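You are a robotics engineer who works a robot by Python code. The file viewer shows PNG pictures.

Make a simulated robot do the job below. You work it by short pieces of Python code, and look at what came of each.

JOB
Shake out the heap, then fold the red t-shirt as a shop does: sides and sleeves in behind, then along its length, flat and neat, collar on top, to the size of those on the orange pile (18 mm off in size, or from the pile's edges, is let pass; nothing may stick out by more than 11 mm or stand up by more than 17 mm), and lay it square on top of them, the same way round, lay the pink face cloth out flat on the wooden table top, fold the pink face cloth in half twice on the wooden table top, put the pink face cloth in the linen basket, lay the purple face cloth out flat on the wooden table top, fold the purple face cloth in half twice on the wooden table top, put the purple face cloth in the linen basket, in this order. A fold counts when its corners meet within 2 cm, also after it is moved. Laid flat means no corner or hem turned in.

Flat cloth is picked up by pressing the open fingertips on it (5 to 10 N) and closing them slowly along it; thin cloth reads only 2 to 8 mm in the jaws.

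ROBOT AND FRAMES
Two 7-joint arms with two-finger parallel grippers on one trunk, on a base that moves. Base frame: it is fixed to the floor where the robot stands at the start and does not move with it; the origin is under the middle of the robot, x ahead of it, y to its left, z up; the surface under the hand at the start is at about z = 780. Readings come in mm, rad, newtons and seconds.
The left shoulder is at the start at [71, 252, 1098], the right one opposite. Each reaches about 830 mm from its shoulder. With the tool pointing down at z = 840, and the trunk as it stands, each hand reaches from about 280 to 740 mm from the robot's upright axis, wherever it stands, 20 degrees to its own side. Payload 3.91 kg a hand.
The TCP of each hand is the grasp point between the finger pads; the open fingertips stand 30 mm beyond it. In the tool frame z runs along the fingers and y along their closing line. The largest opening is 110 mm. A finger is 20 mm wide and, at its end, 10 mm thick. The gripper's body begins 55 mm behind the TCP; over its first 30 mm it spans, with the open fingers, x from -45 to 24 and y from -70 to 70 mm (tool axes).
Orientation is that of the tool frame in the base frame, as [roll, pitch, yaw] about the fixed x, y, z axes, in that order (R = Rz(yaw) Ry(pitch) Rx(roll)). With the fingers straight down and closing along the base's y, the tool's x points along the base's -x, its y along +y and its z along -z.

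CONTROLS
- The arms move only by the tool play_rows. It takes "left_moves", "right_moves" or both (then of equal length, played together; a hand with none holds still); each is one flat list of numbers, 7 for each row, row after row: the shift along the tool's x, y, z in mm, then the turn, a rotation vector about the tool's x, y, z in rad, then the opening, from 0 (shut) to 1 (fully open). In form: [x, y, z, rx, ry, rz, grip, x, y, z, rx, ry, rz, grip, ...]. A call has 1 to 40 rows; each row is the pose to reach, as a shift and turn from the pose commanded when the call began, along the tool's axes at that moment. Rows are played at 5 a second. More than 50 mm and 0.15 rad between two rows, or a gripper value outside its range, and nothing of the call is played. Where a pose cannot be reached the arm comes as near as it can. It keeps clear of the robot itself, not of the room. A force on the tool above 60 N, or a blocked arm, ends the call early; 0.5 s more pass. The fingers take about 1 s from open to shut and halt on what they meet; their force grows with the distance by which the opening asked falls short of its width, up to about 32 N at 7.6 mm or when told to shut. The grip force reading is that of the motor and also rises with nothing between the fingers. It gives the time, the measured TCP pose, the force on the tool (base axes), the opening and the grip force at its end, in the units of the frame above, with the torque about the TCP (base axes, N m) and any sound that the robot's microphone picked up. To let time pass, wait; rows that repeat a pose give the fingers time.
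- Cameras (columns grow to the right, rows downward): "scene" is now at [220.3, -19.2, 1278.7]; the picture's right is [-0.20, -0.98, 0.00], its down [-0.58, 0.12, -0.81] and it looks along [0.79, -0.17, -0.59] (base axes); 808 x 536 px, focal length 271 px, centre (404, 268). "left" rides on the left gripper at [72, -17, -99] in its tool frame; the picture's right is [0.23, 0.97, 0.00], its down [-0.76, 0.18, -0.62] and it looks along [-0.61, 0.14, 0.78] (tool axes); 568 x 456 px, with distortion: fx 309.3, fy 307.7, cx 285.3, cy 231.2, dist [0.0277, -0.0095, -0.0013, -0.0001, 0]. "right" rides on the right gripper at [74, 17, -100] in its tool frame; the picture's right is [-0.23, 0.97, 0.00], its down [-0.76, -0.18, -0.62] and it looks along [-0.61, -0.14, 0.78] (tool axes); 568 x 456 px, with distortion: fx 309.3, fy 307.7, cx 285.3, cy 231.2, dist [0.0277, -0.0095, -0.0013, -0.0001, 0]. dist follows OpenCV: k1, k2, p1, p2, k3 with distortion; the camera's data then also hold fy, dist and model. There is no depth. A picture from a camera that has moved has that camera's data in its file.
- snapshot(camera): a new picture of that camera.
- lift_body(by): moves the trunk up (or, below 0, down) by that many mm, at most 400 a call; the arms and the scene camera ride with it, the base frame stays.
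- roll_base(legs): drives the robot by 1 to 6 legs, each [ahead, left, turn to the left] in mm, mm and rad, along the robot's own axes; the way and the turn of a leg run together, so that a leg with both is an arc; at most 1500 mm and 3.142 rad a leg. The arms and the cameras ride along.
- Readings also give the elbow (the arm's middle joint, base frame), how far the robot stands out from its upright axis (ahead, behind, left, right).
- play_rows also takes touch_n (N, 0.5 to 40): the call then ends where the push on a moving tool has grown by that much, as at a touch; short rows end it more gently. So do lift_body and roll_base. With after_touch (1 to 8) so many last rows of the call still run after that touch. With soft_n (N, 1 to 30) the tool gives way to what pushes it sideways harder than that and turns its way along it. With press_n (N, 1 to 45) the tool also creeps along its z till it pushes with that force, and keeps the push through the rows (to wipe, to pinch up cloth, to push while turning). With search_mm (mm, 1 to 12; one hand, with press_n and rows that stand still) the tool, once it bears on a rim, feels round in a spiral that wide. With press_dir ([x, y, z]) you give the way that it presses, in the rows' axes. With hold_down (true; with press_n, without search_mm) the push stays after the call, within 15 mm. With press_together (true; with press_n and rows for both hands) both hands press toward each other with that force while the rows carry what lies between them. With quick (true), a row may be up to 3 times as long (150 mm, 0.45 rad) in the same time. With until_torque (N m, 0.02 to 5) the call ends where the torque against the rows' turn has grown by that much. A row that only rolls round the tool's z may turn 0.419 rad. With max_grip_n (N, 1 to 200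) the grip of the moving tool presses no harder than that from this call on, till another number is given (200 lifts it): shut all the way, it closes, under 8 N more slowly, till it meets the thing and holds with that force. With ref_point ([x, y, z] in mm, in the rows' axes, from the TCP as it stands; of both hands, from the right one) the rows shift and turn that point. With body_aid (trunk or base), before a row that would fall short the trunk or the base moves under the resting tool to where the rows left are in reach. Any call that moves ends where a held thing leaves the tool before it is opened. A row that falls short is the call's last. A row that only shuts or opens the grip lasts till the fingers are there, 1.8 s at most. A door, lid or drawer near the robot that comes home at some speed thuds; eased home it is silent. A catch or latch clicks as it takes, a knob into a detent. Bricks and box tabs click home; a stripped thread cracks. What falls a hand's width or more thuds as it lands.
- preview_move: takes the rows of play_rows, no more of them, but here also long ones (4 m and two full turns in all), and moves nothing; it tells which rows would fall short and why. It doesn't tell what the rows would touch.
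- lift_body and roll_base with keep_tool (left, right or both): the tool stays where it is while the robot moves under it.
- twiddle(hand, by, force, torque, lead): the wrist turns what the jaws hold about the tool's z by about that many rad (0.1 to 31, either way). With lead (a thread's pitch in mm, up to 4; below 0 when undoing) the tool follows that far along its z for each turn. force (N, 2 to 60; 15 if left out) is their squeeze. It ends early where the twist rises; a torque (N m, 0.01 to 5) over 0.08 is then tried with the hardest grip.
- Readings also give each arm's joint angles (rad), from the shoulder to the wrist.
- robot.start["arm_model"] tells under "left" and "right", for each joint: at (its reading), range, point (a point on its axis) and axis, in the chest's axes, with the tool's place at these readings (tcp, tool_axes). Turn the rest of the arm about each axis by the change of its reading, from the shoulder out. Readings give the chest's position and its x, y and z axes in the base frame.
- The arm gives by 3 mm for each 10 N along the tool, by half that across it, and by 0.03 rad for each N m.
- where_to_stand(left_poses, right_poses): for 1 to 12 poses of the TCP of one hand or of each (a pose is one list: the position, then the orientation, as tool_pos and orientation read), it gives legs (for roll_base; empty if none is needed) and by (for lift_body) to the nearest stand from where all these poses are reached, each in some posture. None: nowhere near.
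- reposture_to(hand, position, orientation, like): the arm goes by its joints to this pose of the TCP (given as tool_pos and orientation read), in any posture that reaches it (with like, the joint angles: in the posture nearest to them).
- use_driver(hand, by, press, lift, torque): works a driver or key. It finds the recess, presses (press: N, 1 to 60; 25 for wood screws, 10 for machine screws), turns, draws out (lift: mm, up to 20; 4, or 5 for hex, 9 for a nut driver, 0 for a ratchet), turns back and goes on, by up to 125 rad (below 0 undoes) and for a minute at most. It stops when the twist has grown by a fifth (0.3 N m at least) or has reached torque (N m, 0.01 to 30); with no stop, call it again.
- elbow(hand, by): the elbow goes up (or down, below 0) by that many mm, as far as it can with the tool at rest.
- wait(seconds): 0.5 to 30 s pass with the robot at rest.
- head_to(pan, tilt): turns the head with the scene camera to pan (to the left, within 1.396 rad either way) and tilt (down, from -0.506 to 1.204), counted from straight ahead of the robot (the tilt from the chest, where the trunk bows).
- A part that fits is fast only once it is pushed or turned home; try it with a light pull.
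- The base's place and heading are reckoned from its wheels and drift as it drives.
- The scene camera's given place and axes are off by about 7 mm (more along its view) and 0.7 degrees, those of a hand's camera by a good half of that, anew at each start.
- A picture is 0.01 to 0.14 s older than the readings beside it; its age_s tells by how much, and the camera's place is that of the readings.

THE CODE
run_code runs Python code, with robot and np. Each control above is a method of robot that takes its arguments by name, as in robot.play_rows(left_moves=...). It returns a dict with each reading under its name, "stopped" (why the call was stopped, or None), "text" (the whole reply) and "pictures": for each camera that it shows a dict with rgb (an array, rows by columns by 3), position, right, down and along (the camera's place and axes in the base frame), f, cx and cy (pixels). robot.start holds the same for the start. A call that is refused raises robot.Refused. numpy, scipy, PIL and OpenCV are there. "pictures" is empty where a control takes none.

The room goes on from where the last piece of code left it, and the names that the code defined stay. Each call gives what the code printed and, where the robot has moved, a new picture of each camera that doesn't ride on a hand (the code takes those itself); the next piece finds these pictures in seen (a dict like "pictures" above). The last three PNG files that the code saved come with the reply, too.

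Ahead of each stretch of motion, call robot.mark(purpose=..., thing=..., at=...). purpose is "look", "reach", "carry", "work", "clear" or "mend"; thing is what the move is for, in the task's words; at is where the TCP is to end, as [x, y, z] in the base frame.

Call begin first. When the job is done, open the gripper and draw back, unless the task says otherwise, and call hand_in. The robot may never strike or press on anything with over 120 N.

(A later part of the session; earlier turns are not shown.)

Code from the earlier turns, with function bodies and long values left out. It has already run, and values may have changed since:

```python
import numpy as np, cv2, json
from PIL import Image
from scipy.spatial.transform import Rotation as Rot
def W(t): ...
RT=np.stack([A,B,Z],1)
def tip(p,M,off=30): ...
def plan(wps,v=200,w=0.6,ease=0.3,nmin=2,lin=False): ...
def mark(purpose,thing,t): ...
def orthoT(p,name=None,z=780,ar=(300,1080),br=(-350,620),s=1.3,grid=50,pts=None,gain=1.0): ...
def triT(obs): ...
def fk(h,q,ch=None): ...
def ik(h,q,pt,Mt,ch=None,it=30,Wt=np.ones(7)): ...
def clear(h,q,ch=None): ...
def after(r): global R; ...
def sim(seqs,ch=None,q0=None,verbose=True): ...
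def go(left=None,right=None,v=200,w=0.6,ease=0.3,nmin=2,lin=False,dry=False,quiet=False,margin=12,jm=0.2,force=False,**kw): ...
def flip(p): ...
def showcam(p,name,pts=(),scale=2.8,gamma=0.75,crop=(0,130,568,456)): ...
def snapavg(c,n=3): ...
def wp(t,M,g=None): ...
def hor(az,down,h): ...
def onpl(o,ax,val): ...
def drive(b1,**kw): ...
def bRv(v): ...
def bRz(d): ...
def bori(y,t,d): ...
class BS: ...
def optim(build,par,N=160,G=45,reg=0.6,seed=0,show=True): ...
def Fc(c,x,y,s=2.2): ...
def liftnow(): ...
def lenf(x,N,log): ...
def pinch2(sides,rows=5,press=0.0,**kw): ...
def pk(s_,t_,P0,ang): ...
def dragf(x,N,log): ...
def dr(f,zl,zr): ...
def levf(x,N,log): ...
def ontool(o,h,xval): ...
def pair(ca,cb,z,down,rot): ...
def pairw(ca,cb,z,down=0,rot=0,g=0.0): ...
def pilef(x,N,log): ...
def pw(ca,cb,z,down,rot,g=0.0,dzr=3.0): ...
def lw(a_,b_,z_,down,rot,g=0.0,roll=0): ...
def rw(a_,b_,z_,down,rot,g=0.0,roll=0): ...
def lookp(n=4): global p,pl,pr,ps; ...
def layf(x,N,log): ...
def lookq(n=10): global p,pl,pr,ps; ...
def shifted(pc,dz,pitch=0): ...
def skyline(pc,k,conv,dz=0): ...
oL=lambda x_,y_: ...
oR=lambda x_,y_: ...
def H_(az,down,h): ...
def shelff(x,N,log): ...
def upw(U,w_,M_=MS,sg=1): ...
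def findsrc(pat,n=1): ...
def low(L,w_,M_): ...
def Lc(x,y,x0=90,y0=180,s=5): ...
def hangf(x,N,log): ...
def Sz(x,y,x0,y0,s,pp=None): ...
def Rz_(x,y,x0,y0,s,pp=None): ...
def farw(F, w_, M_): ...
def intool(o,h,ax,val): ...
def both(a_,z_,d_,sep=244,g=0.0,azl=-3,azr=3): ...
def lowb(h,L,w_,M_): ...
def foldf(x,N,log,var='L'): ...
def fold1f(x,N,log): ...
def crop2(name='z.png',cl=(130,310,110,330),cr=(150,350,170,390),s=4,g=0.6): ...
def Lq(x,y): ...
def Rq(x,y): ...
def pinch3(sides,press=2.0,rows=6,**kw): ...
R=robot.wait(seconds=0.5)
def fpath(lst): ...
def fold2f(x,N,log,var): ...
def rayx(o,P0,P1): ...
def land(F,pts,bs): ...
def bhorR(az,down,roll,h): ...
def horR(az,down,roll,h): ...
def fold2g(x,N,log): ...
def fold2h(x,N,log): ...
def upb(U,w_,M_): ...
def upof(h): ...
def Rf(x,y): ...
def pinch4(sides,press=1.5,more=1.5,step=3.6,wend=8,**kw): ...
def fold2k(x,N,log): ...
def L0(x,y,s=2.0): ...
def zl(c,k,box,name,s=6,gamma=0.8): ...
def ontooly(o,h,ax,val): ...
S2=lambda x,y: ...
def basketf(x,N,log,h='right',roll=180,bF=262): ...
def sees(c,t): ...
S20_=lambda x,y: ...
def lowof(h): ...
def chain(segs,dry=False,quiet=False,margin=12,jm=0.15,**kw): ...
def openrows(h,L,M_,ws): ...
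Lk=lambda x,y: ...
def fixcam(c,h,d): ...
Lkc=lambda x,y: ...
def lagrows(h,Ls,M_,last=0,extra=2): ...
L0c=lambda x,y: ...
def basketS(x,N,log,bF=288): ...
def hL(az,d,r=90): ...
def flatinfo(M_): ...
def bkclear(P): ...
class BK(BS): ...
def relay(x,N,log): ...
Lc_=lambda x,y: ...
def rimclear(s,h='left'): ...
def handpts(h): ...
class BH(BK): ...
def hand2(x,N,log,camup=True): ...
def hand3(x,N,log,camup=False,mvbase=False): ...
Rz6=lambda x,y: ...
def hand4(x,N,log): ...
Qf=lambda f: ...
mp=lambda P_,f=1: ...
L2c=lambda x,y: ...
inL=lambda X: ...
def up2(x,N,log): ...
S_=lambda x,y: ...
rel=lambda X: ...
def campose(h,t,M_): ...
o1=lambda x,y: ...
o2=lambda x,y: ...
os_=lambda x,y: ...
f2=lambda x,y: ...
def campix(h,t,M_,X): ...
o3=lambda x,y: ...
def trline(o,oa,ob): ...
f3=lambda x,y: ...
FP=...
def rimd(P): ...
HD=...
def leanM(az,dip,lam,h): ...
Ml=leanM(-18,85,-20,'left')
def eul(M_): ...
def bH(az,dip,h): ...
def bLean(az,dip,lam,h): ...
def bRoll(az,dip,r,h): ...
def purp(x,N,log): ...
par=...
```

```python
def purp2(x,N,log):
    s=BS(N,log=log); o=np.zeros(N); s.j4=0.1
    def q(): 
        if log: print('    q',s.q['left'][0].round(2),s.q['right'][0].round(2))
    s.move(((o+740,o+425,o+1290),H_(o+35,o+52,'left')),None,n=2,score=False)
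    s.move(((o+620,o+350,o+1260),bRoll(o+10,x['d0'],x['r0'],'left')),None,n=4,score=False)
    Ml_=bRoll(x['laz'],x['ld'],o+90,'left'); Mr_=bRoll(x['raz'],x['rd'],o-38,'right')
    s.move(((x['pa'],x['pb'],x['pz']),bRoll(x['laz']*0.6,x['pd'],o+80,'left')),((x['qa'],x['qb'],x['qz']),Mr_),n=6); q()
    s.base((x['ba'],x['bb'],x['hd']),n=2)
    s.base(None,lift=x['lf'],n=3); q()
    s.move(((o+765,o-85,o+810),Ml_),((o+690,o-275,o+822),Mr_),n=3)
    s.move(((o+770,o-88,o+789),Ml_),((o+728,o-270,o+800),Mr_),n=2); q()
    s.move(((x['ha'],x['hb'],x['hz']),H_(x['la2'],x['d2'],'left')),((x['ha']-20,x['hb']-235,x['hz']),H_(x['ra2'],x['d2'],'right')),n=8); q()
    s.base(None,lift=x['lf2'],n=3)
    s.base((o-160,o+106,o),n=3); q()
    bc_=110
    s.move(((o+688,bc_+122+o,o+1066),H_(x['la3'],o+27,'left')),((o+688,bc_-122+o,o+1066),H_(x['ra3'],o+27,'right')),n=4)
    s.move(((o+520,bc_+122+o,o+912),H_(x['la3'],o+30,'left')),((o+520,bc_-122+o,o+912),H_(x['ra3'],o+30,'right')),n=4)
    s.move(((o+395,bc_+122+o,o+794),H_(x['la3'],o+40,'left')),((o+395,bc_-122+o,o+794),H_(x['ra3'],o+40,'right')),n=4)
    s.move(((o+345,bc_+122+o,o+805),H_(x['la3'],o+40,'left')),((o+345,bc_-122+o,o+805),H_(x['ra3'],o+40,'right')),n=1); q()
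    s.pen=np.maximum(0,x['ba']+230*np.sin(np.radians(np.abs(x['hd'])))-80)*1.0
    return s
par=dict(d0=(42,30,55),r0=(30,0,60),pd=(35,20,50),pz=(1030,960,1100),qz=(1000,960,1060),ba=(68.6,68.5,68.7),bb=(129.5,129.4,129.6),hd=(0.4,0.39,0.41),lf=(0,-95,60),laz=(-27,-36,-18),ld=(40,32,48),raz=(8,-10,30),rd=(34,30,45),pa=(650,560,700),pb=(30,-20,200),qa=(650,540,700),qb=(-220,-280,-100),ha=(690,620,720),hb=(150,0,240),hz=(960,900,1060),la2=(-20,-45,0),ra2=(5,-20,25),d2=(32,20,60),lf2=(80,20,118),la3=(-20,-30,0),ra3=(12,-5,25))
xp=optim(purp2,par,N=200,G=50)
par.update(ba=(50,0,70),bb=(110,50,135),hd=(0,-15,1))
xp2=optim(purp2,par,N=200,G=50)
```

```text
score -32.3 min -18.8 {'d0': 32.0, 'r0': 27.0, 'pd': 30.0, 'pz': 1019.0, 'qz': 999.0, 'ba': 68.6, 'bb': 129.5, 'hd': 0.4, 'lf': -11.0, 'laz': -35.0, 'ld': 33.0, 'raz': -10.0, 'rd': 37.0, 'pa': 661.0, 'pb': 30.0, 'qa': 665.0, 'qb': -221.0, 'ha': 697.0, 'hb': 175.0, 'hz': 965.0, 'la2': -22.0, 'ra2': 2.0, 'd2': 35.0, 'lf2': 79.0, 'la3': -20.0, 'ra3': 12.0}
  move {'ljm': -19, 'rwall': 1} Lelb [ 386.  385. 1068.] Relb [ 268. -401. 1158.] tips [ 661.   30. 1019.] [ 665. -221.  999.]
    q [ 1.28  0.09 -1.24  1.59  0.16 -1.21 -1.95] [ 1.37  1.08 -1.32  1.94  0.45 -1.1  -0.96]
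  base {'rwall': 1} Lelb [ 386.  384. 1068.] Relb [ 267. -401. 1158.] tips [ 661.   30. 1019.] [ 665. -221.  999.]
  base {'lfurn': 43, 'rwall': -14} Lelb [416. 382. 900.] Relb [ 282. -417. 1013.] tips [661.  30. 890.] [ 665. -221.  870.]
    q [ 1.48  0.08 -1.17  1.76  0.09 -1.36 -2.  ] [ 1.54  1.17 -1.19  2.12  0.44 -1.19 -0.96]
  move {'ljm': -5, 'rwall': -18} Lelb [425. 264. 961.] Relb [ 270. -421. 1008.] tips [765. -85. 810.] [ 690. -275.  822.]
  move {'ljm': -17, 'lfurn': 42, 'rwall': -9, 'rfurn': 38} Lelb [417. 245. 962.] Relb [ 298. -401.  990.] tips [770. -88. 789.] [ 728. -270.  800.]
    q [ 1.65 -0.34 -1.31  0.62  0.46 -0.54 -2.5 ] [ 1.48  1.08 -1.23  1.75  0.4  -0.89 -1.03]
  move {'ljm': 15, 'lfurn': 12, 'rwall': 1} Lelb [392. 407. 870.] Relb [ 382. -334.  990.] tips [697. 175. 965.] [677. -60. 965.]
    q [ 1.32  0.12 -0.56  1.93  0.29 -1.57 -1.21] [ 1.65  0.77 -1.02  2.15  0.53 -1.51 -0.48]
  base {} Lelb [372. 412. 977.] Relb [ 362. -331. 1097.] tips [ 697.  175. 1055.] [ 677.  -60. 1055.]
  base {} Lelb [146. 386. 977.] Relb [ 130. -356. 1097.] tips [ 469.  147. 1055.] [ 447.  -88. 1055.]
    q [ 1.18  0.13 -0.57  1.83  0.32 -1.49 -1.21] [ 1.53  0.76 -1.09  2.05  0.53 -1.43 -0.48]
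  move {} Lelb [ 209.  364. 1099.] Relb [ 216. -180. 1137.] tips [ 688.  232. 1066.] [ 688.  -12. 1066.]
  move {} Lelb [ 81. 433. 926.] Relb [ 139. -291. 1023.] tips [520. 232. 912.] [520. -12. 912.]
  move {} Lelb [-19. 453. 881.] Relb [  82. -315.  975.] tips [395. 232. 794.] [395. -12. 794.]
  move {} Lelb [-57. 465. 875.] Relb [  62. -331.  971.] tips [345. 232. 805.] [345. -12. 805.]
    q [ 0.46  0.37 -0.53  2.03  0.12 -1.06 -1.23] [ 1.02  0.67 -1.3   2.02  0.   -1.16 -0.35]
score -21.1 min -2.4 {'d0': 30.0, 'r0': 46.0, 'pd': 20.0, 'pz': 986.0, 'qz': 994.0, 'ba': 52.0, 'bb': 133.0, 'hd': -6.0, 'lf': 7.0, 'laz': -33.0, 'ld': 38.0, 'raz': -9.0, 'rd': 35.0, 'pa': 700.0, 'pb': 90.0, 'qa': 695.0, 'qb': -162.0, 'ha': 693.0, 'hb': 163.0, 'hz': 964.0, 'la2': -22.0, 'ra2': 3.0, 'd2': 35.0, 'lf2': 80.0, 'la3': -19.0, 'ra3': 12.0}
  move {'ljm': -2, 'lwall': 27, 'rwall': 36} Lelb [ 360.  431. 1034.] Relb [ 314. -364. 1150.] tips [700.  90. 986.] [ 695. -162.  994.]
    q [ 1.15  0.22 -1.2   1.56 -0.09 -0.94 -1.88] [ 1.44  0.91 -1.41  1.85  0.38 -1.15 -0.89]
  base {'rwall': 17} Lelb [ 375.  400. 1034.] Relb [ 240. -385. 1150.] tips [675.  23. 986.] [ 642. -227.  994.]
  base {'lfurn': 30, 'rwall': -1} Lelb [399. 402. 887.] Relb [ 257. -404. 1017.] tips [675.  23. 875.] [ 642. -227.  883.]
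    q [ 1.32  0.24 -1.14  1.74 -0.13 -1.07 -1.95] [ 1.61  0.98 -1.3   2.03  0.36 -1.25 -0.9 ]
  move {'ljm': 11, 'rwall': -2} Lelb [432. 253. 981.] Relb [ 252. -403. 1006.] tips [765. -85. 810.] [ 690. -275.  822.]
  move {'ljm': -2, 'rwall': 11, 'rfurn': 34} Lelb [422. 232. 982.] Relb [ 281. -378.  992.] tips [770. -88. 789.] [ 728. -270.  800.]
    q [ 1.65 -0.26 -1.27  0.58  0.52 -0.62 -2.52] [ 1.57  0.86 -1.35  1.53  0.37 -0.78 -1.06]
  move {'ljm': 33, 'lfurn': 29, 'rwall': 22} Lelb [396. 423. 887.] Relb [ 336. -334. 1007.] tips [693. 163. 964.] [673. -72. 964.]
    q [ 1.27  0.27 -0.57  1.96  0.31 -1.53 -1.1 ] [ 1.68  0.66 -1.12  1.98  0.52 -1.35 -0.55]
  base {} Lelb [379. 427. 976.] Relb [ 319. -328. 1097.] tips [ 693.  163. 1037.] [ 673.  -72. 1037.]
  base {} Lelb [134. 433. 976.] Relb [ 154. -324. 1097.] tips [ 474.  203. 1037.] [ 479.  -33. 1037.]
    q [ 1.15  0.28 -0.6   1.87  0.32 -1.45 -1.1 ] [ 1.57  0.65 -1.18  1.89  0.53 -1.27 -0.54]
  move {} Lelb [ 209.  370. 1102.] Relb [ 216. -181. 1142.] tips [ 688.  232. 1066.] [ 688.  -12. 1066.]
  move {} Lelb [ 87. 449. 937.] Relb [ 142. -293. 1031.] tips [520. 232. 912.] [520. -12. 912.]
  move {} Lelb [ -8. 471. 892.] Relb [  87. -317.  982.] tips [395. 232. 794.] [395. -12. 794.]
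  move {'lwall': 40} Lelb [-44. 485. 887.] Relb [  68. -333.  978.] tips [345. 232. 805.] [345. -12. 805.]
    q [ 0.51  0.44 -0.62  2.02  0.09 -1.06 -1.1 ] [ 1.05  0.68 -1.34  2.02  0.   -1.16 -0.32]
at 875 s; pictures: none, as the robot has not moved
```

```python
def purp3(x,N,log):
    s=BS(N,log=log); o=np.zeros(N); s.j4=0.1
    def q(): 
        if log: print('    q',s.q['left'][0].round(2),s.q['right'][0].round(2))
    s.move(((o+740,o+425,o+1290),H_(o+35,o+52,'left')),None,n=2,score=False)
    s.move(((o+650,o+350,o+1280),bRoll(o+15,o+42,o+25,'left')),None,n=4,score=False)
    Ml_=bRoll(x['laz'],x['ld'],o+90,'left'); Mr_=bRoll(x['raz'],x['rd'],o-38,'right')
    s.move(((o+610,o+250,o+1150),bRoll(o+0,o+32,o+55,'left')),None,n=4,score=False)
    s.move(((x['pa'],x['pb'],x['pz']),bRoll(x['laz']*0.6,x['pd'],o+80,'left')),((x['qa'],x['qb'],x['qz']),Mr_),n=6,score=False); q()
    s.swv(right=x['sw'],left=x['swl']); q()
    s.base((x['ba'],x['bb'],x['hd']),n=2)
    s.base(None,lift=x['lf'],n=3); q()
    s.move(((o+765,o-85,o+810),Ml_),((o+690,o-275,o+822),Mr_),n=3)
    s.move(((o+770,o-88,o+789),Ml_),((o+728,o-270,o+800),Mr_),n=2); q()
    s.move(((x['ha'],x['hb'],x['hz']),H_(x['la2'],x['d2'],'left')),((x['ha']-20,x['hb']-235,x['hz']),H_(x['ra2'],x['d2'],'right')),n=8); q()
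    s.base(None,lift=x['lf2'],n=3)
    s.base((o-160,o+106,o),n=3); q()
    bc_=110
    s.move(((o+688,bc_+122+o,o+1066),H_(x['la3'],o+27,'left')),((o+688,bc_-122+o,o+1066),H_(x['ra3'],o+27,'right')),n=4)
    s.move(((o+520,bc_+122+o,o+912),H_(x['la3'],o+30,'left')),((o+520,bc_-122+o,o+912),H_(x['ra3'],o+30,'right')),n=4)
    s.move(((o+395,bc_+122+o,o+794),H_(x['la3'],o+40,'left')),((o+395,bc_-122+o,o+794),H_(x['ra3'],o+40,'right')),n=4)
    s.move(((o+345,bc_+122+o,o+805),H_(x['la3'],o+40,'left')),((o+345,bc_-122+o,o+805),H_(x['ra3'],o+40,'right')),n=1); q()
    s.pen=np.maximum(0,x['ba']+230*np.sin(np.radians(np.abs(x['hd'])))-80)*1.0
    return s
par=dict(sw=(0,-1.5,1.5),swl=(0,-0.01,0.01),pd=(35,20,50),pz=(1030,960,1100),qz=(1000,960,1060),ba=(50,0,70),bb=(110,40,135),hd=(0,-15,1),lf=(0,-95,80),laz=(-27,-36,-18),ld=(42,32,50),raz=(5,-10,30),rd=(34,30,45),pa=(680,560,700),pb=(60,-20,200),qa=(670,540,700),qb=(-180,-280,-100),ha=(690,620,720),hb=(150,0,240),hz=(960,900,1060),la2=(-20,-45,0),ra2=(5,-20,25),d2=(32,20,60),lf2=(80,20,118),la3=(-20,-30,0),ra3=(12,-5,25))
for sw in (0.6,-1.0):
    par['sw']=(sw,sw-0.6,sw+0.6); xp=optim(purp3,par,N=200,G=50)
```

```text
score 12.9 min 29.9 {'sw': 1.11, 'swl': 0.0, 'pd': 33.0, 'pz': 1021.0, 'qz': 986.0, 'ba': 33.0, 'bb': 135.0, 'hd': -12.0, 'lf': 9.0, 'laz': -34.0, 'ld': 36.0, 'raz': -10.0, 'rd': 34.0, 'pa': 676.0, 'pb': 65.0, 'qa': 700.0, 'qb': -100.0, 'ha': 696.0, 'hb': 145.0, 'hz': 977.0, 'la2': -23.0, 'ra2': 6.0, 'd2': 37.0, 'lf2': 77.0, 'la3': -17.0, 'ra3': 10.0}
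    q [ 1.27  0.14 -1.15  1.6   0.24 -1.22 -2.06] [ 1.49  0.74 -1.51  1.81  0.32 -1.25 -0.76]
  swivel {'rjm': 30} Lelb [ 384.  404. 1066.] Relb [ 384. -288. 1277.] tips [ 676.   65. 1021.] [ 700. -100.  986.]
    q [ 1.27  0.14 -1.15  1.6   0.24 -1.22 -2.06] [ 2.05  0.6  -2.26  1.81  0.48 -1.06 -0.27]
  base {'rjm': 30} Lelb [ 400.  335. 1066.] Relb [ 251. -341. 1277.] tips [ 612.  -59. 1021.] [ 600. -225.  986.]
  base {'rjm': 35, 'rwall': 30} Lelb [428. 328. 922.] Relb [ 271. -371. 1151.] tips [612. -59. 912.] [ 600. -225.  877.]
    q [ 1.45  0.14 -1.09  1.77  0.18 -1.37 -2.08] [ 2.3   0.69 -2.2   1.99  0.45 -1.19 -0.29]
  move {'ljm': 41, 'rjm': 36, 'rwall': 29} Lelb [436. 263. 964.] Relb [ 283. -364. 1116.] tips [765. -85. 810.] [ 690. -275.  822.]
  move {'ljm': 31, 'rjm': 37, 'rfurn': 32} Lelb [430. 248. 963.] Relb [ 310. -333. 1095.] tips [770. -88. 789.] [ 728. -270.  800.]
    q [ 1.59 -0.09 -1.17  0.74  0.41 -0.64 -2.49] [ 2.1   0.53 -2.23  1.31  0.37 -0.55 -0.43]
  move {'lfurn': 31, 'rjm': 40} Lelb [404. 385. 888.] Relb [ 301. -328. 1193.] tips [696. 145. 977.] [676. -90. 977.]
    q [ 1.26  0.25 -0.43  1.94  0.29 -1.61 -1.19] [ 2.41  0.53 -2.    1.76  0.86 -0.8  -0.22]
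  base {'lfurn': 44} Lelb [388. 390. 970.] Relb [ 288. -312. 1270.] tips [ 696.  145. 1045.] [ 676.  -90. 1045.]
  base {} Lelb [134. 429. 970.] Relb [ 183. -278. 1270.] tips [ 486.  254. 1045.] [ 516.   20. 1045.]
    q [ 1.15  0.25 -0.45  1.86  0.3  -1.54 -1.19] [ 2.27  0.49 -2.05  1.67  0.88 -0.73 -0.23]
  move {} Lelb [ 209.  360. 1092.] Relb [ 219. -175. 1217.] tips [ 688.  232. 1066.] [ 688.  -12. 1066.]
  move {} Lelb [ 81. 425. 920.] Relb [ 194. -279. 1167.] tips [520. 232. 912.] [520. -12. 912.]
  move {} Lelb [-21. 444. 875.] Relb [ 180. -291. 1110.] tips [395. 232. 794.] [395. -12. 794.]
  move {} Lelb [-59. 456. 870.] Relb [ 173. -304. 1109.] tips [345. 232. 805.] [345. -12. 805.]
    q [ 0.46  0.34 -0.53  2.04  0.05 -1.09 -1.19] [ 1.74  0.57 -2.15  2.02  0.09 -1.18  0.35]
score 36.5 min 50.8 {'sw': -1.28, 'swl': 0.0, 'pd': 32.0, 'pz': 1032.0, 'qz': 991.0, 'ba': 39.0, 'bb': 79.0, 'hd': -10.0, 'lf': 27.0, 'laz': -31.0, 'ld': 39.0, 'raz': -4.0, 'rd': 44.0, 'pa': 675.0, 'pb': 60.0, 'qa': 687.0, 'qb': -101.0, 'ha': 697.0, 'hb': 137.0, 'hz': 978.0, 'la2': -23.0, 'ra2': 6.0, 'd2': 39.0, 'lf2': 70.0, 'la3': -18.0, 'ra3': 15.0}
    q [ 1.28  0.12 -1.15  1.6   0.21 -1.26 -2.02] [ 1.48  0.79 -1.39  1.82  0.59 -1.23 -1.01]
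  swivel {} Lelb [ 386.  396. 1069.] Relb [ 308. -256. 1008.] tips [ 675.   60. 1032.] [ 687. -101.  991.]
    q [ 1.28  0.12 -1.15  1.6   0.21 -1.26 -2.02] [ 0.92  0.47 -0.56  1.82  0.27 -1.48 -1.57]
  base {} Lelb [ 400.  284. 1069.] Relb [ 204. -344. 1008.] tips [ 623.  -99. 1032.] [ 605. -260.  991.]
  base {} Lelb [425. 278. 948.] Relb [ 223. -351.  893.] tips [623. -99. 941.] [ 605. -260.  900.]
    q [ 1.44  0.11 -1.11  1.75  0.15 -1.39 -2.05] [ 1.08  0.48 -0.5   1.98  0.25 -1.58 -1.57]
  move {} Lelb [434. 250. 972.] Relb [ 243. -341.  900.] tips [765. -85. 810.] [ 690. -275.  822.]
  move {} Lelb [429. 236. 970.] Relb [ 270. -318.  909.] tips [770. -88. 789.] [ 728. -270.  800.]
    q [ 1.52 -0.   -1.19  0.86  0.42 -0.71 -2.47] [ 1.22  0.35 -0.58  1.3   0.37 -1.03 -1.87]
  move {} Lelb [391. 379. 910.] Relb [ 307. -228.  910.] tips [697. 137. 978.] [677. -98. 978.]
    q [ 1.21  0.36 -0.43  1.95  0.41 -1.57 -1.19] [ 1.26  0.05 -0.49  1.77  0.19 -1.56 -1.25]
  base {} Lelb [381. 380. 962.] Relb [ 297. -228.  963.] tips [ 697.  137. 1021.] [ 677.  -98. 1021.]
  base {} Lelb [124. 462. 962.] Relb [ 147. -151.  963.] tips [ 478.  277. 1021.] [ 499.   42. 1021.]
    q [ 1.13  0.36 -0.45  1.89  0.41 -1.52 -1.2 ] [ 1.19  0.06 -0.49  1.71  0.21 -1.51 -1.25]
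  move {} Lelb [ 212.  367. 1087.] Relb [ 211. -136. 1082.] tips [ 688.  232. 1066.] [ 688.  -12. 1066.]
  move {} Lelb [ 87. 436. 918.] Relb [  81. -190.  906.] tips [520. 232. 912.] [520. -12. 912.]
  move {} Lelb [-13. 457. 873.] Relb [ -25. -208.  860.] tips [395. 232. 794.] [395. -12. 794.]
  move {} Lelb [-49. 470. 868.] Relb [ -63. -218.  854.] tips [345. 232. 805.] [345. -12. 805.]
    q [ 0.5   0.39 -0.56  2.06  0.08 -1.11 -1.15] [ 0.45  0.26 -0.5   2.06 -0.01 -1.14 -1.22]
at 875 s; pictures: none, as the robot has not moved
```

```python
par.update(sw=(-1.2,-1.7,-0.5),lf=(88,87.9,88.1),lf2=(88,87.9,88.1),hz=(1045,1040,1050),rd=(34,30,40),ba=(40,0,70),bb=(75,20,135),hd=(-10,-20,1),qa=(640,560,700),qb=(-120,-220,-60),pz=(980,920,1100),qz=(950,900,1060))
xp=optim(purp3,par,N=200,G=50)
```

```text
score 36.5 min 43.9 {'sw': -1.52, 'swl': 0.0, 'pd': 35.0, 'pz': 983.0, 'qz': 941.0, 'ba': 29.0, 'bb': 51.0, 'hd': -13.0, 'lf': 87.99, 'laz': -29.0, 'ld': 38.0, 'raz': -1.0, 'rd': 40.0, 'pa': 682.0, 'pb': 72.0, 'qa': 653.0, 'qb': -89.0, 'ha': 692.0, 'hb': 105.0, 'hz': 1045.0, 'la2': -18.0, 'ra2': 9.0, 'd2': 32.0, 'lf2': 88.01, 'la3': -19.0, 'ra3': 15.0}
    q [ 1.23  0.13 -1.17  1.53  0.2  -1.2  -2.02] [ 1.37  0.83 -1.46  1.92  0.35 -1.16 -0.88]
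  swivel {} Lelb [ 377.  399. 1054.] Relb [ 251. -249.  962.] tips [682.  72. 983.] [653. -89. 941.]
    q [ 1.23  0.13 -1.17  1.53  0.2  -1.2  -2.02] [ 0.68  0.44 -0.49  1.92  0.12 -1.34 -1.61]
  base {} Lelb [ 392.  241. 1054.] Relb [ 119. -359.  962.] tips [ 612. -147.  983.] [ 547. -297.  941.]
  base {'rwall': 43} Lelb [ 402.  241. 1011.] Relb [ 124. -362.  923.] tips [ 612. -147.  953.] [ 547. -297.  911.]
    q [ 1.29  0.13 -1.15  1.6   0.17 -1.25 -2.02] [ 0.74  0.44 -0.47  1.99  0.11 -1.37 -1.62]
  move {} Lelb [ 407.  214. 1028.] Relb [ 217. -323.  959.] tips [765. -85. 810.] [ 690. -275.  822.]
  move {'rfurn': 43} Lelb [ 400.  187. 1031.] Relb [ 255. -294.  982.] tips [770. -88. 789.] [ 728. -270.  800.]
    q [ 1.36 -0.02 -1.24  0.56  0.43 -0.45 -2.43] [ 1.14  0.15 -0.64  0.88  0.34 -0.66 -1.98]
  move {} Lelb [365. 352. 970.] Relb [ 259. -245.  973.] tips [ 692.  105. 1045.] [ 672. -130. 1045.]
    q [ 1.02  0.4  -0.44  1.96  0.25 -1.44 -1.08] [ 1.1  -0.01 -0.45  1.66  0.19 -1.33 -1.38]
  base {} Lelb [365. 352. 970.] Relb [ 259. -245.  973.] tips [ 692.  105. 1045.] [ 672. -130. 1045.]
  base {} Lelb [ 99. 475. 970.] Relb [ 131. -130.  973.] tips [ 474.  308. 1045.] [ 507.   74. 1045.]
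    q [ 1.02  0.4  -0.44  1.96  0.25 -1.44 -1.08] [ 1.1  -0.01 -0.45  1.66  0.19 -1.33 -1.38]
  move {'rjm': 44} Lelb [ 206.  366. 1110.] Relb [ 203. -127. 1101.] tips [ 688.  232. 1066.] [ 688.  -12. 1066.]
  move {} Lelb [ 82. 444. 942.] Relb [  67. -172.  919.] tips [520. 232. 912.] [520. -12. 912.]
  move {} Lelb [-14. 464. 897.] Relb [ -41. -186.  874.] tips [395. 232. 794.] [395. -12. 794.]
  move {} Lelb [-51. 478. 892.] Relb [ -82. -194.  868.] tips [345. 232. 805.] [345. -12. 805.]
    q [ 0.48  0.42 -0.6   1.99  0.09 -1.03 -1.13] [ 0.37  0.18 -0.43  1.99 -0.02 -1.07 -1.31]
at 875 s; pictures: none, as the robot has not moved
```

```python
g36=36/110
wl=[wp((752,440,1278),hL(40,58,0),0.05),wp((670,385,1292),hL(20,42,20),0.15),wp((615,270,1180),hL(0,28,55),0.28),wp((690,110,990),hL(-17,35,85),g36)]
s=go(left=wl,v=230,w=0.7,dry=True); print(min(rimd(p_+HD@M_.T).min() for p_,M_,_ in s['left'][:8]))
Mr=horR(8,36,-38,'right'); tr=(660,-95,945)
qr,e=ik('right',[0.68,0.44,-0.49,1.92,0.12,-1.34,-1.61],tip(tr,Mr),Mr); print(qr.round(2),e)
q0=np.array(R['right_joint angles'])
for u in np.linspace(0,1,6):
    q=q0+(qr-q0)*u; f=fk('right',q); print((f[0]+30*f[1][:,2]).round(),f[2][3].round(),{k:int(v[0]) for k,v in clear('right',q).items() if v[0]<100})
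```

```text
sim left ikerr 0.1 jm 0.03 j6 {'wall': (-37, 'elbow'), 'shelf': (61, 'cam'), 'basket': (22, 'body')} q [ 1.54  0.29 -1.55  1.6   0.4  -1.08 -1.78] elb [ 410.  451. 1141.]
21 rows: every row is in reach
47.73637222035668
[ 0.66  0.53 -0.47  1.92  0.26 -1.15 -1.73] 0.052344897406583844
[598. -91. 995.] [ 318. -349. 1121.] {'curtain': 51, 'shelf': 92}
[618. -80. 972.] [ 313. -336. 1089.] {'curtain': 65, 'shelf': 97}
[635. -72. 956.] [ 303. -322. 1057.] {'curtain': 79}
[649. -71. 947.] [ 287. -308. 1026.] {'curtain': 94}
[658. -78. 944.] [ 266. -293.  997.] {}
[660. -95. 945.] [ 240. -278.  971.] {}
at 875 s; pictures: scene
```

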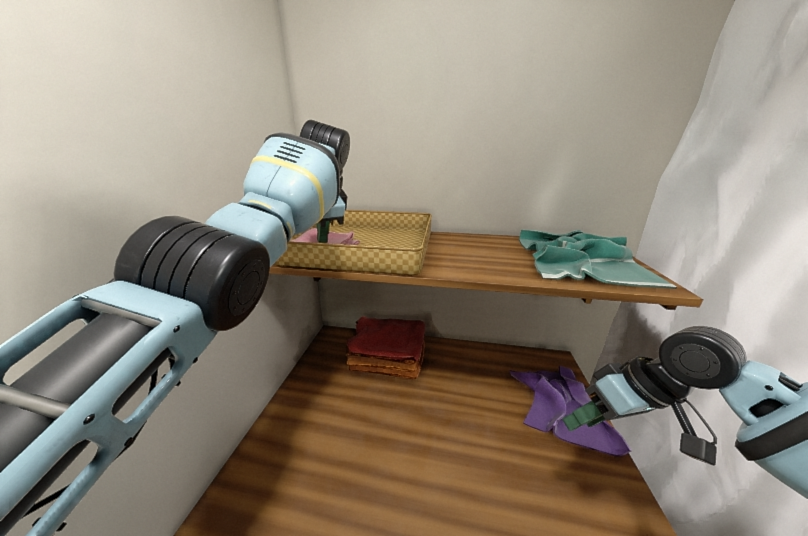

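```python
def outf(x,N,log):
    s=BS(N,log=log); o=np.zeros(N); s.j4=0.05
    s.move(((o+752,o+435,o+1280),bRoll(x['a0'],x['d0'],x['r0'],'left')),None,n=3,score=False)
    s.move(((x['x1'],x['y1'],x['z1']),bRoll(x['a1'],x['d1'],x['r1'],'left')),None,n=6,score=False); s.step()
    s.move(((x['x2'],x['y2'],x['z2']),bRoll(x['a2'],x['d2'],x['r2'],'left')),None,n=8)
    s.move(((o+690,o+110,o+990),bRoll(o-17,o+35,o+85,'left')),None,n=8)
    if log: print(s.q['left'][0].round(2))
    s.pen=np.abs(s.q['left']-np.array([1.23,0.13,-1.17,1.53,0.2,-1.2,-2.02])).max(1)*20
    return s
xo=optim(outf,dict(a0=(35,10,45),d0=(52,40,62),r0=(0,-20,20),x1=(660,620,690),y1=(330,250,400),z1=(1285,1275,1320),a1=(15,-20,40),d1=(32,10,50),r1=(10,-30,60),x2=(650,600,680),y2=(200,100,300),z2=(1130,1080,1200),a2=(0,-25,25),d2=(25,5,45),r2=(40,0,90)),N=160,G=40,reg=1.0)
```

```text
score 44.5 min 52.2 {'a0': 34.0, 'd0': 52.0, 'r0': 0.0, 'x1': 670.0, 'y1': 326.0, 'z1': 1283.0, 'a1': -5.0, 'd1': 15.0, 'r1': 4.0, 'x2': 651.0, 'y2': 203.0, 'z2': 1128.0, 'a2': -3.0, 'd2': 23.0, 'r2': 38.0}
  move {} Lelb [ 357.  448. 1036.] Relb [ 318. -349. 1122.] tips [ 651.  203. 1128.] [598. -90. 996.]
  move {} Lelb [ 382.  436. 1070.] Relb [ 318. -349. 1122.] tips [690. 110. 990.] [598. -90. 996.]
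[ 1.28  0.24 -1.21  1.59  0.27 -1.17 -2.07]
at 875 s; pictures: none, as the robot has not moved
```

```python
wl=[wp((752,435,1280),hL(34,52,0),0.05),wp((668,326,1290),hL(-5,17,4),0.18),wp((645,203,1128),hL(-3,23,38),0.28),wp((690,110,990),hL(-17,35,85),g36)]
s=go(left=wl,v=230,w=0.7,dry=True); print([round(min(rimd(p_+HD@M_.T).min(),rimd(p_+FP@M_.T).min())) for p_,M_,_ in s['left'][:12]])
print([(p_+30*M_[:,2]).round().tolist() for p_,M_,_ in s['left']])
```

```text
sim left ikerr 0.2 jm 0.07 j6 {'wall': (57, 'elbow'), 'shelf': (61, 'cam'), 'basket': (15, 'body')} q [ 1.29  0.25 -1.23  1.6   0.28 -1.17 -2.06] elb [ 384.  438. 1073.]
26 rows: every row is in reach
[31, 39, 45, 43, 40, 39, 42, 48, 57, 65, 72, 75]
[[763.0, 452.0, 1244.0], [759.0, 446.0, 1263.0], [754.0, 438.0, 1278.0], [748.0, 429.0, 1281.0], [739.0, 419.0, 1282.0], [728.0, 407.0, 1284.0], [715.0, 395.0, 1285.0], [703.0, 382.0, 1286.0], [690.0, 367.0, 1288.0], [680.0, 352.0, 1289.0], [671.0, 335.0, 1290.0], [665.0, 316.0, 1286.0], [659.0, 293.0, 1263.0], [653.0, 267.0, 1227.0], [649.0, 240.0, 1187.0], [646.0, 217.0, 1150.0], [645.0, 200.0, 1123.0], [646.0, 184.0, 1102.0], [648.0, 169.0, 1082.0], [651.0, 155.0, 1063.0], [655.0, 143.0, 1045.0], [661.0, 132.0, 1028.0], [669.0, 122.0, 1014.0], [677.0, 115.0, 1002.0], [686.0, 111.0, 993.0], [690.0, 110.0, 990.0]]
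at 875 s; pictures: scene
```

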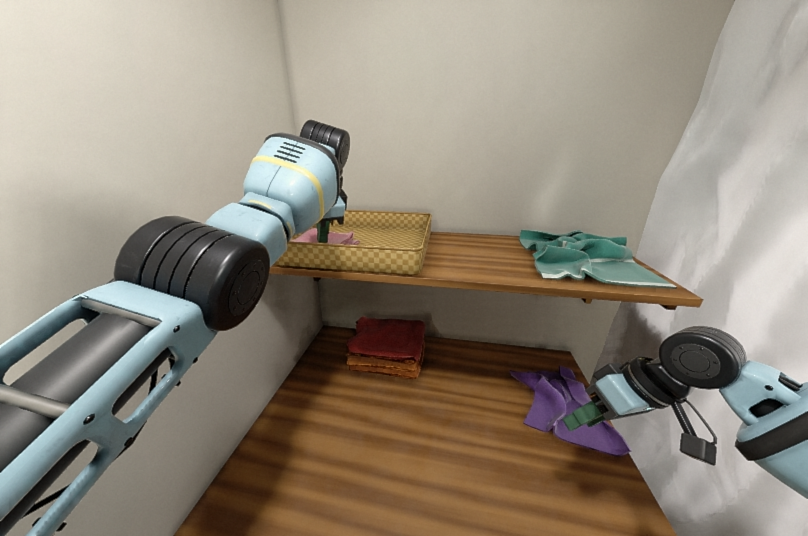

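```python
best=None
for d0 in (42,46,50):
  for a0 in (15,25,34):
    for d1 in (8,14):
      wl=[wp((757,437,1282),hL(a0,d0,0),0.05),wp((672,330,1290),hL(-5,d1,4),0.18),wp((645,203,1128),hL(-3,21,38),0.28),wp((690,110,990),hL(-17,35,85),g36)]
      s=plan({'left':wl},230,0.75); w_,qs,jw=sim(s,verbose=False); rc=min(min(rimd(p_+HD@M_.T).min(),rimd(p_+FP@M_.T).min()) for p_,M_,_ in s['left'][:14])
      print(d0,a0,d1,round(w_),round(jw,2),round(rc),len(s['left']))
      if rc>20 and (best is None or min(jw,0.16)>best[0]): best=(min(jw,0.16),wl)
s=go(left=best[1],v=230,w=0.75,dry=True)
```

```text
42 15 8 13 9 31 25
42 15 14 13 9 31 25
42 25 8 13 9 31 25
42 25 14 13 9 31 25
42 34 8 13 9 31 26
42 34 14 13 9 31 25
46 15 8 14 9 31 25
46 15 14 14 9 31 25
46 25 8 14 9 31 25
46 25 14 14 9 31 25
46 34 8 14 0.11 31 25
46 34 14 14 0.11 31 25
50 15 8 14 9 31 26
50 15 14 14 9 31 25
50 25 8 15 0.11 31 25
50 25 14 15 0.11 32 25
50 34 8 16 0.1 31 25
50 34 14 15 0.1 32 25
  sim left ikerr 0.2 jm 0.14 j6 {'wall': (52, 'elbow'), 'shelf': (61, 'cam'), 'basket': (13, 'body')} q [ 1.27  0.24 -1.2   1.6   0.27 -1.18 -2.08] elb [ 381.  435. 1067.]
25 rows: every row is in reach
at 875 s; pictures: scene
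```

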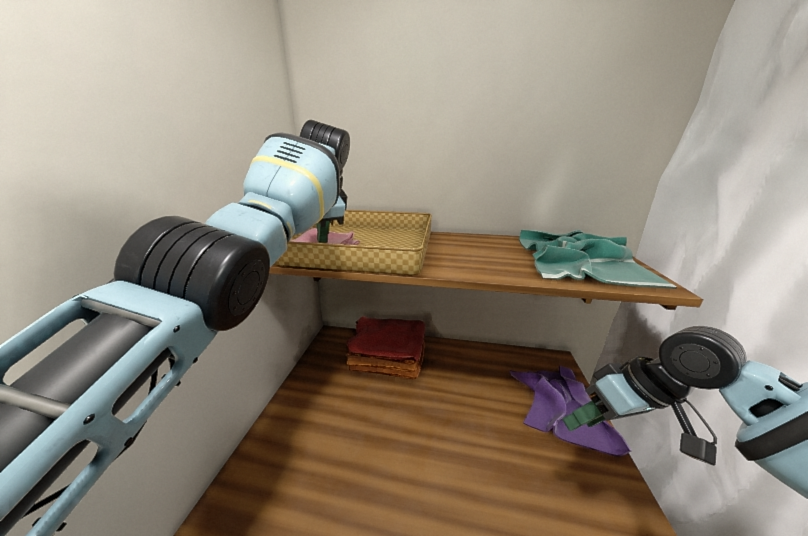

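```python
mark('reach','purple face cloth',(690,110,1007))
go(left=best[1],v=230,w=0.75,margin=5,jm=0.1)
if not R['stopped']:
    mark('reach','purple face cloth',tip(tr,Mr))
    after(robot.reposture_to(hand='right',position=W(tip(tr,Mr)).tolist(),orientation=eul(Mr),like=[float(v) for v in qr]))
```

```text
sim left ikerr 0.2 jm 0.14 j6 {'wall': (52, 'elbow'), 'shelf': (61, 'cam'), 'basket': (13, 'body')} q [ 1.27  0.24 -1.2   1.6   0.27 -1.18 -2.08] elb [ 381.  435. 1067.]
left joints allow a turn about the tool's z of: [2.269, -2.269]|stops so far: 6
t 880.5 stopped None
  left [ 667.4  117.1 1007.1] z [ 0.78 -0.24 -0.58] y [-0.24 -0.97  0.07] w 36.8 gf 0.1 F [-0.1 -2.1 -0.4] elb [ 383.  436. 1070.] q [ 1.28  0.24 -1.21  1.59  0.28 -1.18 -2.08]
  right [ 593.9 -102.7 1022.3] z [ 0.15  0.4  -0.9 ] y [-0.51  0.81  0.27] w 42.2 gf 0.0 F [1.  0.1 0.2] elb [ 319. -349. 1121.] q [ 1.28  0.82 -0.91  1.68  1.44 -1.45  0.2 ]
t 883.3 stopped None
  left [ 667.5  117.5 1006.8] z [ 0.78 -0.24 -0.58] y [-0.24 -0.97  0.07] w 36.8 gf 0.2 F [-0.  -1.8 -0.4] elb [ 382.  436. 1070.] q [ 1.28  0.24 -1.21  1.59  0.28 -1.18 -2.08]
  right [636.1 -98.2 962.7] z [ 0.8   0.11 -0.59] y [-0.37 -0.67 -0.64] w 42.2 gf 0.1 F [ 0.3  0.2 -0.9] elb [ 248. -301.  991.] q [ 0.72  0.62 -0.58  1.92  0.28 -1.12 -1.62]
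base [ 68.59 129.47] 0.008 [640.0, 280.0, 370.0, 510.0] chest [  77.19  129.36 1235.8 ] [ 0.97  0.01 -0.25] [-484.0, 30.0]
at 883 s; pictures: scene
```

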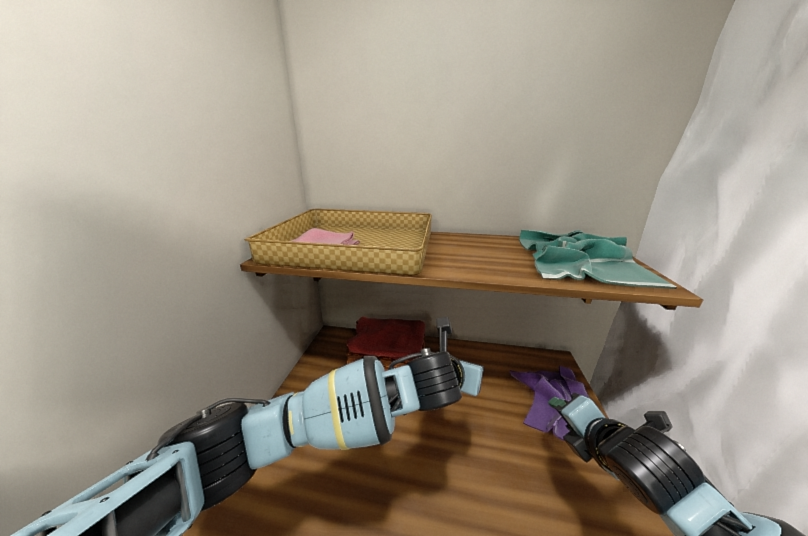

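```python
def purp4(x,N,log):
    s=BS(N,log=log); o=np.zeros(N); s.j4=0.1
    def q(): 
        if log: print('    q',s.q['left'][0].round(2),s.q['right'][0].round(2))
    Ml_=bRoll(x['laz'],x['ld'],o+90,'left'); Mr_=bRoll(x['raz'],x['rd'],o-38,'right')
    s.swv(right=x['sw']); 
    s.base((x['ba'],x['bb'],x['hd']),n=2)
    s.base(None,lift=x['lf'],n=2); q()
    s.move(((o+765,o-85,o+810),Ml_),((o+690,o-275,o+822),Mr_),n=3)
    s.move(((o+770,o-88,o+789),Ml_),((o+728,o-270,o+800),Mr_),n=2); q()
    s.move(((x['ha'],x['hb'],x['hz']),H_(x['la2'],x['d2'],'left')),((x['ha']-20,x['hb']-235,x['hz']),H_(x['ra2'],x['d2'],'right')),n=8); q()
    s.base((o-160,o+106,o),n=3); q()
    s.pen=np.maximum(0,x['ba']+230*np.sin(np.radians(np.abs(x['hd'])))-80)*1.0
    return s
par=dict(sw=(0,-0.01,0.01),ba=(45,0,70),bb=(85,40,135),hd=(-8,-18,1),lf=(88,60,92),laz=(-27,-36,-18),ld=(42,32,50),raz=(5,-10,30),rd=(34,30,45),ha=(690,620,720),hb=(100,0,240),hz=(1045,1030,1060),la2=(-20,-45,0),ra2=(10,-20,25),d2=(32,20,60))
xp=optim(purp4,par,N=160,G=40)
par['sw']=(-0.3,-0.9,0); xp2=optim(purp4,par,N=160,G=40)
```

```text
score 30.0 min 44.4 {'sw': -0.0, 'ba': 10.0, 'bb': 108.0, 'hd': -18.0, 'lf': 67.0, 'laz': -33.0, 'ld': 35.0, 'raz': 2.0, 'rd': 40.0, 'ha': 686.0, 'hb': 102.0, 'hz': 1045.0, 'la2': -22.0, 'ra2': 8.0, 'd2': 32.0}
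  swivel {} Lelb [ 382.  437. 1070.] Relb [ 248. -300.  991.] tips [691. 113. 990.] [660. -94. 946.]
  base {} Lelb [ 404.  300. 1070.] Relb [  45. -356.  991.] tips [ 595. -105.  990.] [ 500. -291.  946.]
  base {'rwall': 44} Lelb [ 421.  299. 1000.] Relb [  51. -363.  927.] tips [ 595. -105.  938.] [ 500. -291.  894.]
    q [ 1.38  0.25 -1.17  1.7   0.24 -1.26 -2.08] [ 0.8   0.63 -0.54  2.02  0.27 -1.17 -1.61]
  move {} Lelb [ 415.  237. 1015.] Relb [ 213. -292.  981.] tips [765. -85. 810.] [ 690. -275.  822.]
  move {'rfurn': 43} Lelb [ 406.  208. 1019.] Relb [ 263. -242. 1020.] tips [770. -88. 789.] [ 728. -270.  800.]
    q [ 1.45 -0.02 -1.25  0.51  0.45 -0.39 -2.44] [ 1.43  0.07 -0.76  0.48  0.81 -0.52 -2.4 ]
  move {} Lelb [391. 371. 960.] Relb [ 241. -259.  995.] tips [ 686.  102. 1045.] [ 666. -133. 1045.]
    q [ 1.13  0.39 -0.45  1.95  0.27 -1.49 -1.07] [ 1.33  0.13 -0.61  1.54  0.42 -1.24 -1.29]
  base {} Lelb [121. 474. 960.] Relb [ 173. -171.  995.] tips [ 485.  309. 1045.] [ 538.   80. 1045.]
    q [ 1.13  0.39 -0.45  1.95  0.27 -1.49 -1.07] [ 1.33  0.13 -0.61  1.54  0.42 -1.24 -1.29]
score 43.8 min 53.2 {'sw': -0.45, 'ba': 26.0, 'bb': 51.0, 'hd': -14.0, 'lf': 82.0, 'laz': -30.0, 'ld': 40.0, 'raz': 7.0, 'rd': 45.0, 'ha': 686.0, 'hb': 63.0, 'hz': 1044.0, 'la2': -18.0, 'ra2': 14.0, 'd2': 32.0}
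  swivel {} Lelb [ 382.  437. 1070.] Relb [ 231. -242.  949.] tips [691. 113. 990.] [660. -94. 946.]
  base {} Lelb [ 406.  270. 1070.] Relb [  90. -349.  949.] tips [ 624. -120.  990.] [ 543. -313.  946.]
  base {} Lelb [ 419.  270. 1020.] Relb [  95. -352.  903.] tips [ 624. -120.  953.] [ 543. -313.  909.]
    q [ 1.35  0.25 -1.18  1.67  0.25 -1.24 -2.08] [ 0.66  0.41 -0.32  2.    0.22 -1.22 -1.89]
  move {} Lelb [ 416.  220. 1028.] Relb [ 228. -314.  962.] tips [765. -85. 810.] [ 690. -275.  822.]
  move {} Lelb [ 410.  196. 1028.] Relb [ 267. -286.  994.] tips [770. -88. 789.] [ 728. -270.  800.]
    q [ 1.4   0.03 -1.26  0.63  0.52 -0.51 -2.48] [ 1.23  0.1  -0.53  0.76  0.54 -0.75 -2.36]
  move {} Lelb [379. 324. 969.] Relb [ 250. -263.  966.] tips [ 686.   63. 1044.] [ 666. -172. 1044.]
    q [ 1.08  0.35 -0.52  1.94  0.19 -1.48 -1.02] [ 1.11  0.03 -0.34  1.66  0.35 -1.33 -1.58]
  base {} Lelb [116. 457. 969.] Relb [ 133. -145.  966.] tips [ 477.  277. 1044.] [ 515.   44. 1044.]
    q [ 1.08  0.35 -0.52  1.94  0.19 -1.48 -1.02] [ 1.11  0.03 -0.34  1.66  0.35 -1.33 -1.58]
at 883 s; pictures: none, as the robot has not moved
```

```python
mark('reach','purple face cloth',(580,-90,950))
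drive((12,104,-17))
if not R['stopped']:
    after(robot.lift_body(by=-54))
    after(robot.head_to(pan=0.0,tilt=0.42))
p=snapavg('scene',4); pr=snapavg('right',4); pl=snapavg('left',4); plc=fixcam(pl,'left',(4.5,0,2.3))
showcam(pr,'r.png',crop=(0,0,568,456),scale=2); showcam(pl,'l.png',crop=(0,0,568,456),scale=2); print(liftnow())
```

```text
t 885.1 stopped None
  left [ 577.9  -90.2 1007.4] z [ 0.67 -0.47 -0.58] y [-0.53 -0.85  0.07] w 36.8 gf 0.1 F [-0.6 -1.7 -0.4] elb [ 404.  301. 1070.] q [ 1.28  0.24 -1.21  1.6   0.28 -1.18 -2.08]
  right [ 482.1 -285.7  963.1] z [ 0.8  -0.14 -0.59] y [-0.56 -0.52 -0.64] w 42.2 gf 0.1 F [ 0.5 -0.  -0.8] elb [  52. -360.  991.] q [ 0.72  0.62 -0.58  1.92  0.28 -1.12 -1.61]
base [ 10.69 100.41] -0.305 [640.0, 280.0, 370.0, 510.0] chest [  19.43  101.72 1235.7 ] [ 0.92 -0.29 -0.25] [-484.0, 30.0]
pose [ 10.7 100.4 -17.5]
t 886.3 stopped None
  left [578.3 -89.4 954.9] z [ 0.67 -0.46 -0.58] y [-0.52 -0.85  0.07] w 36.8 gf 0.1 F [-0.6 -1.9 -0.3] elb [ 436.  303. 1017.] q [ 1.47  0.28 -1.26  1.71  0.28 -1.25 -2.  ]
  right [ 482.5 -285.6  910.1] z [ 0.8  -0.14 -0.59] y [-0.56 -0.52 -0.64] w 42.2 gf 0.1 F [ 0.6  0.3 -1.2] elb [  65. -404.  963.] q [ 0.95  0.77 -0.75  2.04  0.29 -1.13 -1.41]
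base [ 10.5  100.34] -0.305 [640.0, 280.0, 380.0, 550.0] chest [  46.7    93.74 1177.4 ] [ 0.88 -0.28 -0.4 ] [-430.0, 84.0]
t 887.4 stopped None
  left [578.3 -89.8 953.4] z [ 0.67 -0.46 -0.58] y [-0.52 -0.85  0.07] w 36.8 gf 0.0 F [-0.5 -1.9 -0.7] elb [ 436.  303. 1017.] q [ 1.47  0.28 -1.26  1.71  0.28 -1.25 -2.  ]
  right [ 482.2 -285.6  909.2] z [ 0.8  -0.14 -0.59] y [-0.56 -0.52 -0.64] w 42.2 gf 0.1 F [ 0.6 -0.1 -0.9] elb [  65. -404.  963.] q [ 0.94  0.77 -0.75  2.03  0.29 -1.13 -1.41]
base [ 10.5  100.34] -0.305 [640.0, 280.0, 380.0, 550.0] chest [  46.83   93.67 1177.4 ] [ 0.88 -0.28 -0.4 ] [-430.0, 84.0]
63.653097345132785
at 887 s; pictures: scene, r.png, l.png
```

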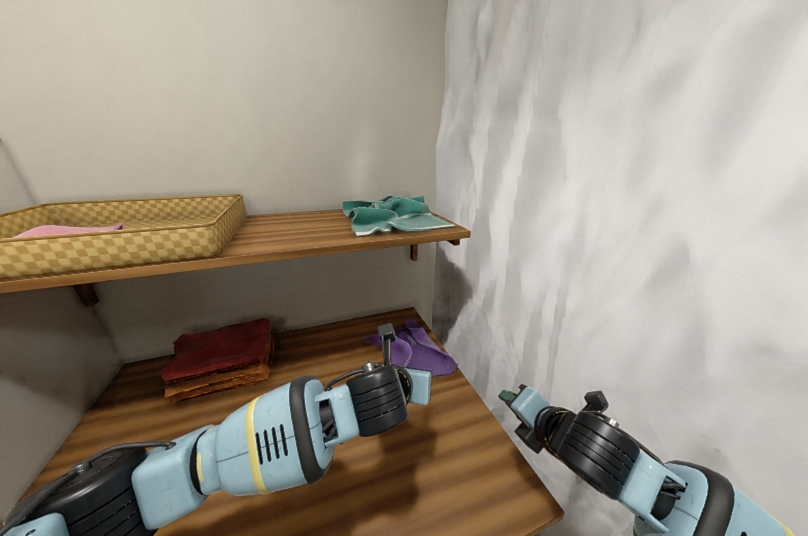

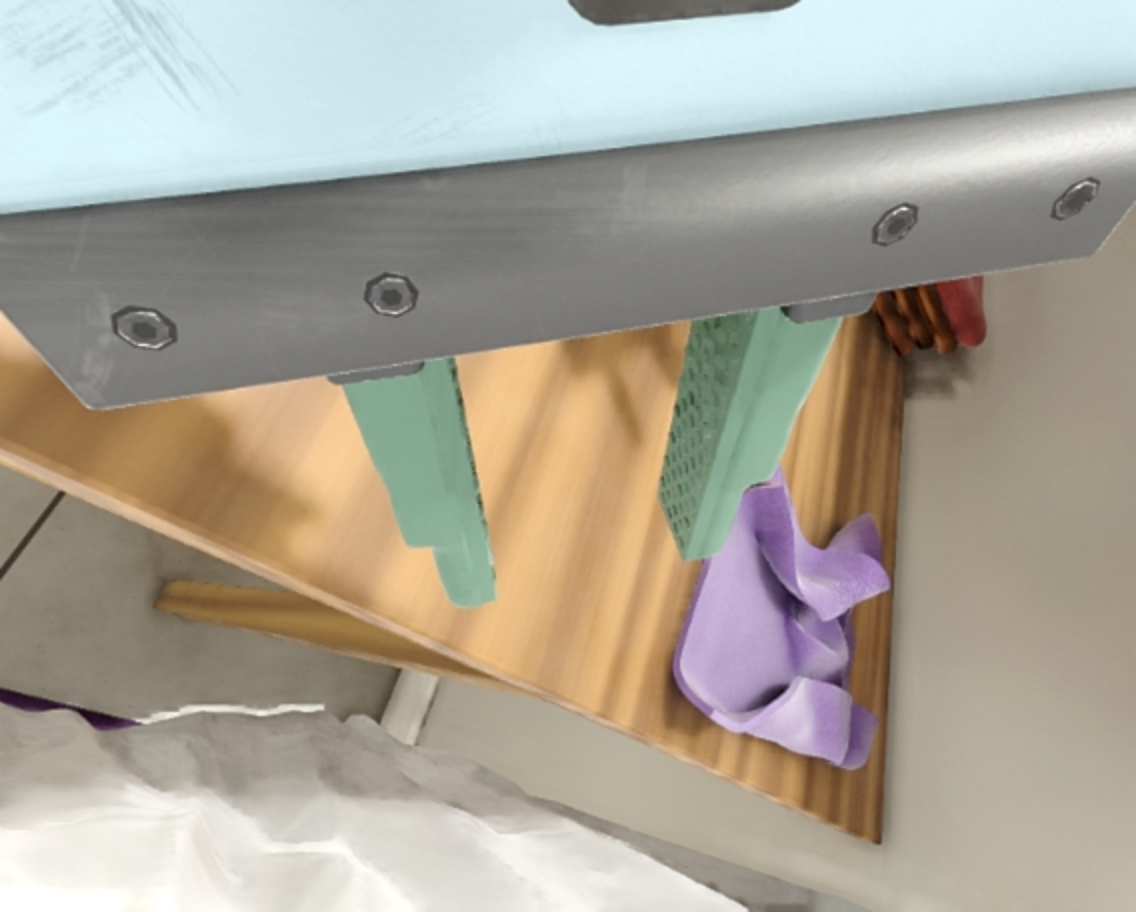

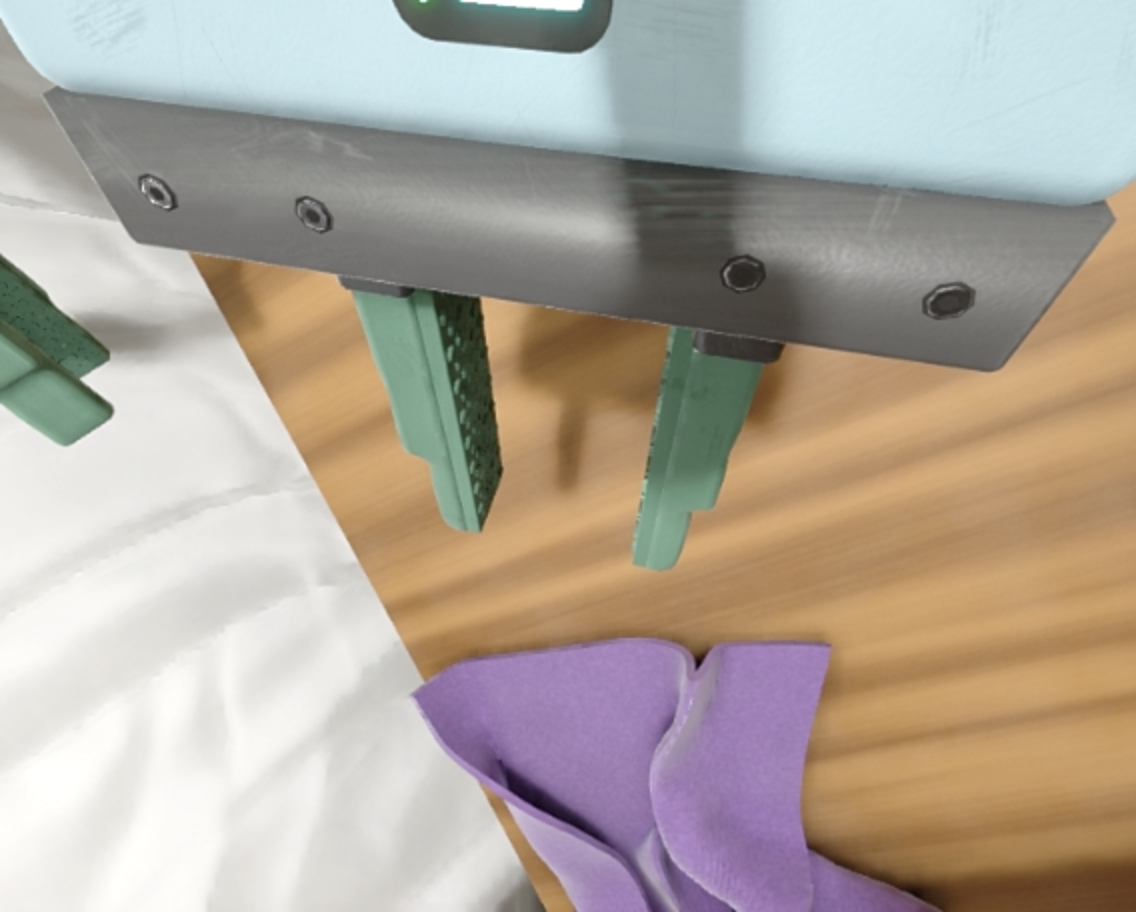

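```python
Lf=lambda x,y:Fc(plc,x,y,2)
print('NL',onpl(Lf(830,645),2,783))
PRa=pr;PLa=plc
im=flip(pr)['rgb'][300:390,325:445]; Image.fromarray(cv2.resize(im,None,fx=10,fy=10,interpolation=cv2.INTER_CUBIC)).save('z.png')
Rz_=lambda x,y:Rf((325+(x+0.5)/10)*2-0.5,(300+(y+0.5)/10)*2-0.5)
print('NR',triT([Lf(413,694),Rf(714,714)]))
orthoT(plc,'o.png',z=783,ar=(660,900),br=(-340,-20),s=3.5,grid=20)
```

```text
NL [743.2 -62.7 783. ]
NR (array([ 701.6, -277.8,  819.2]), [6.2, 6.2])
at 887 s; pictures: z.png, o.png
```

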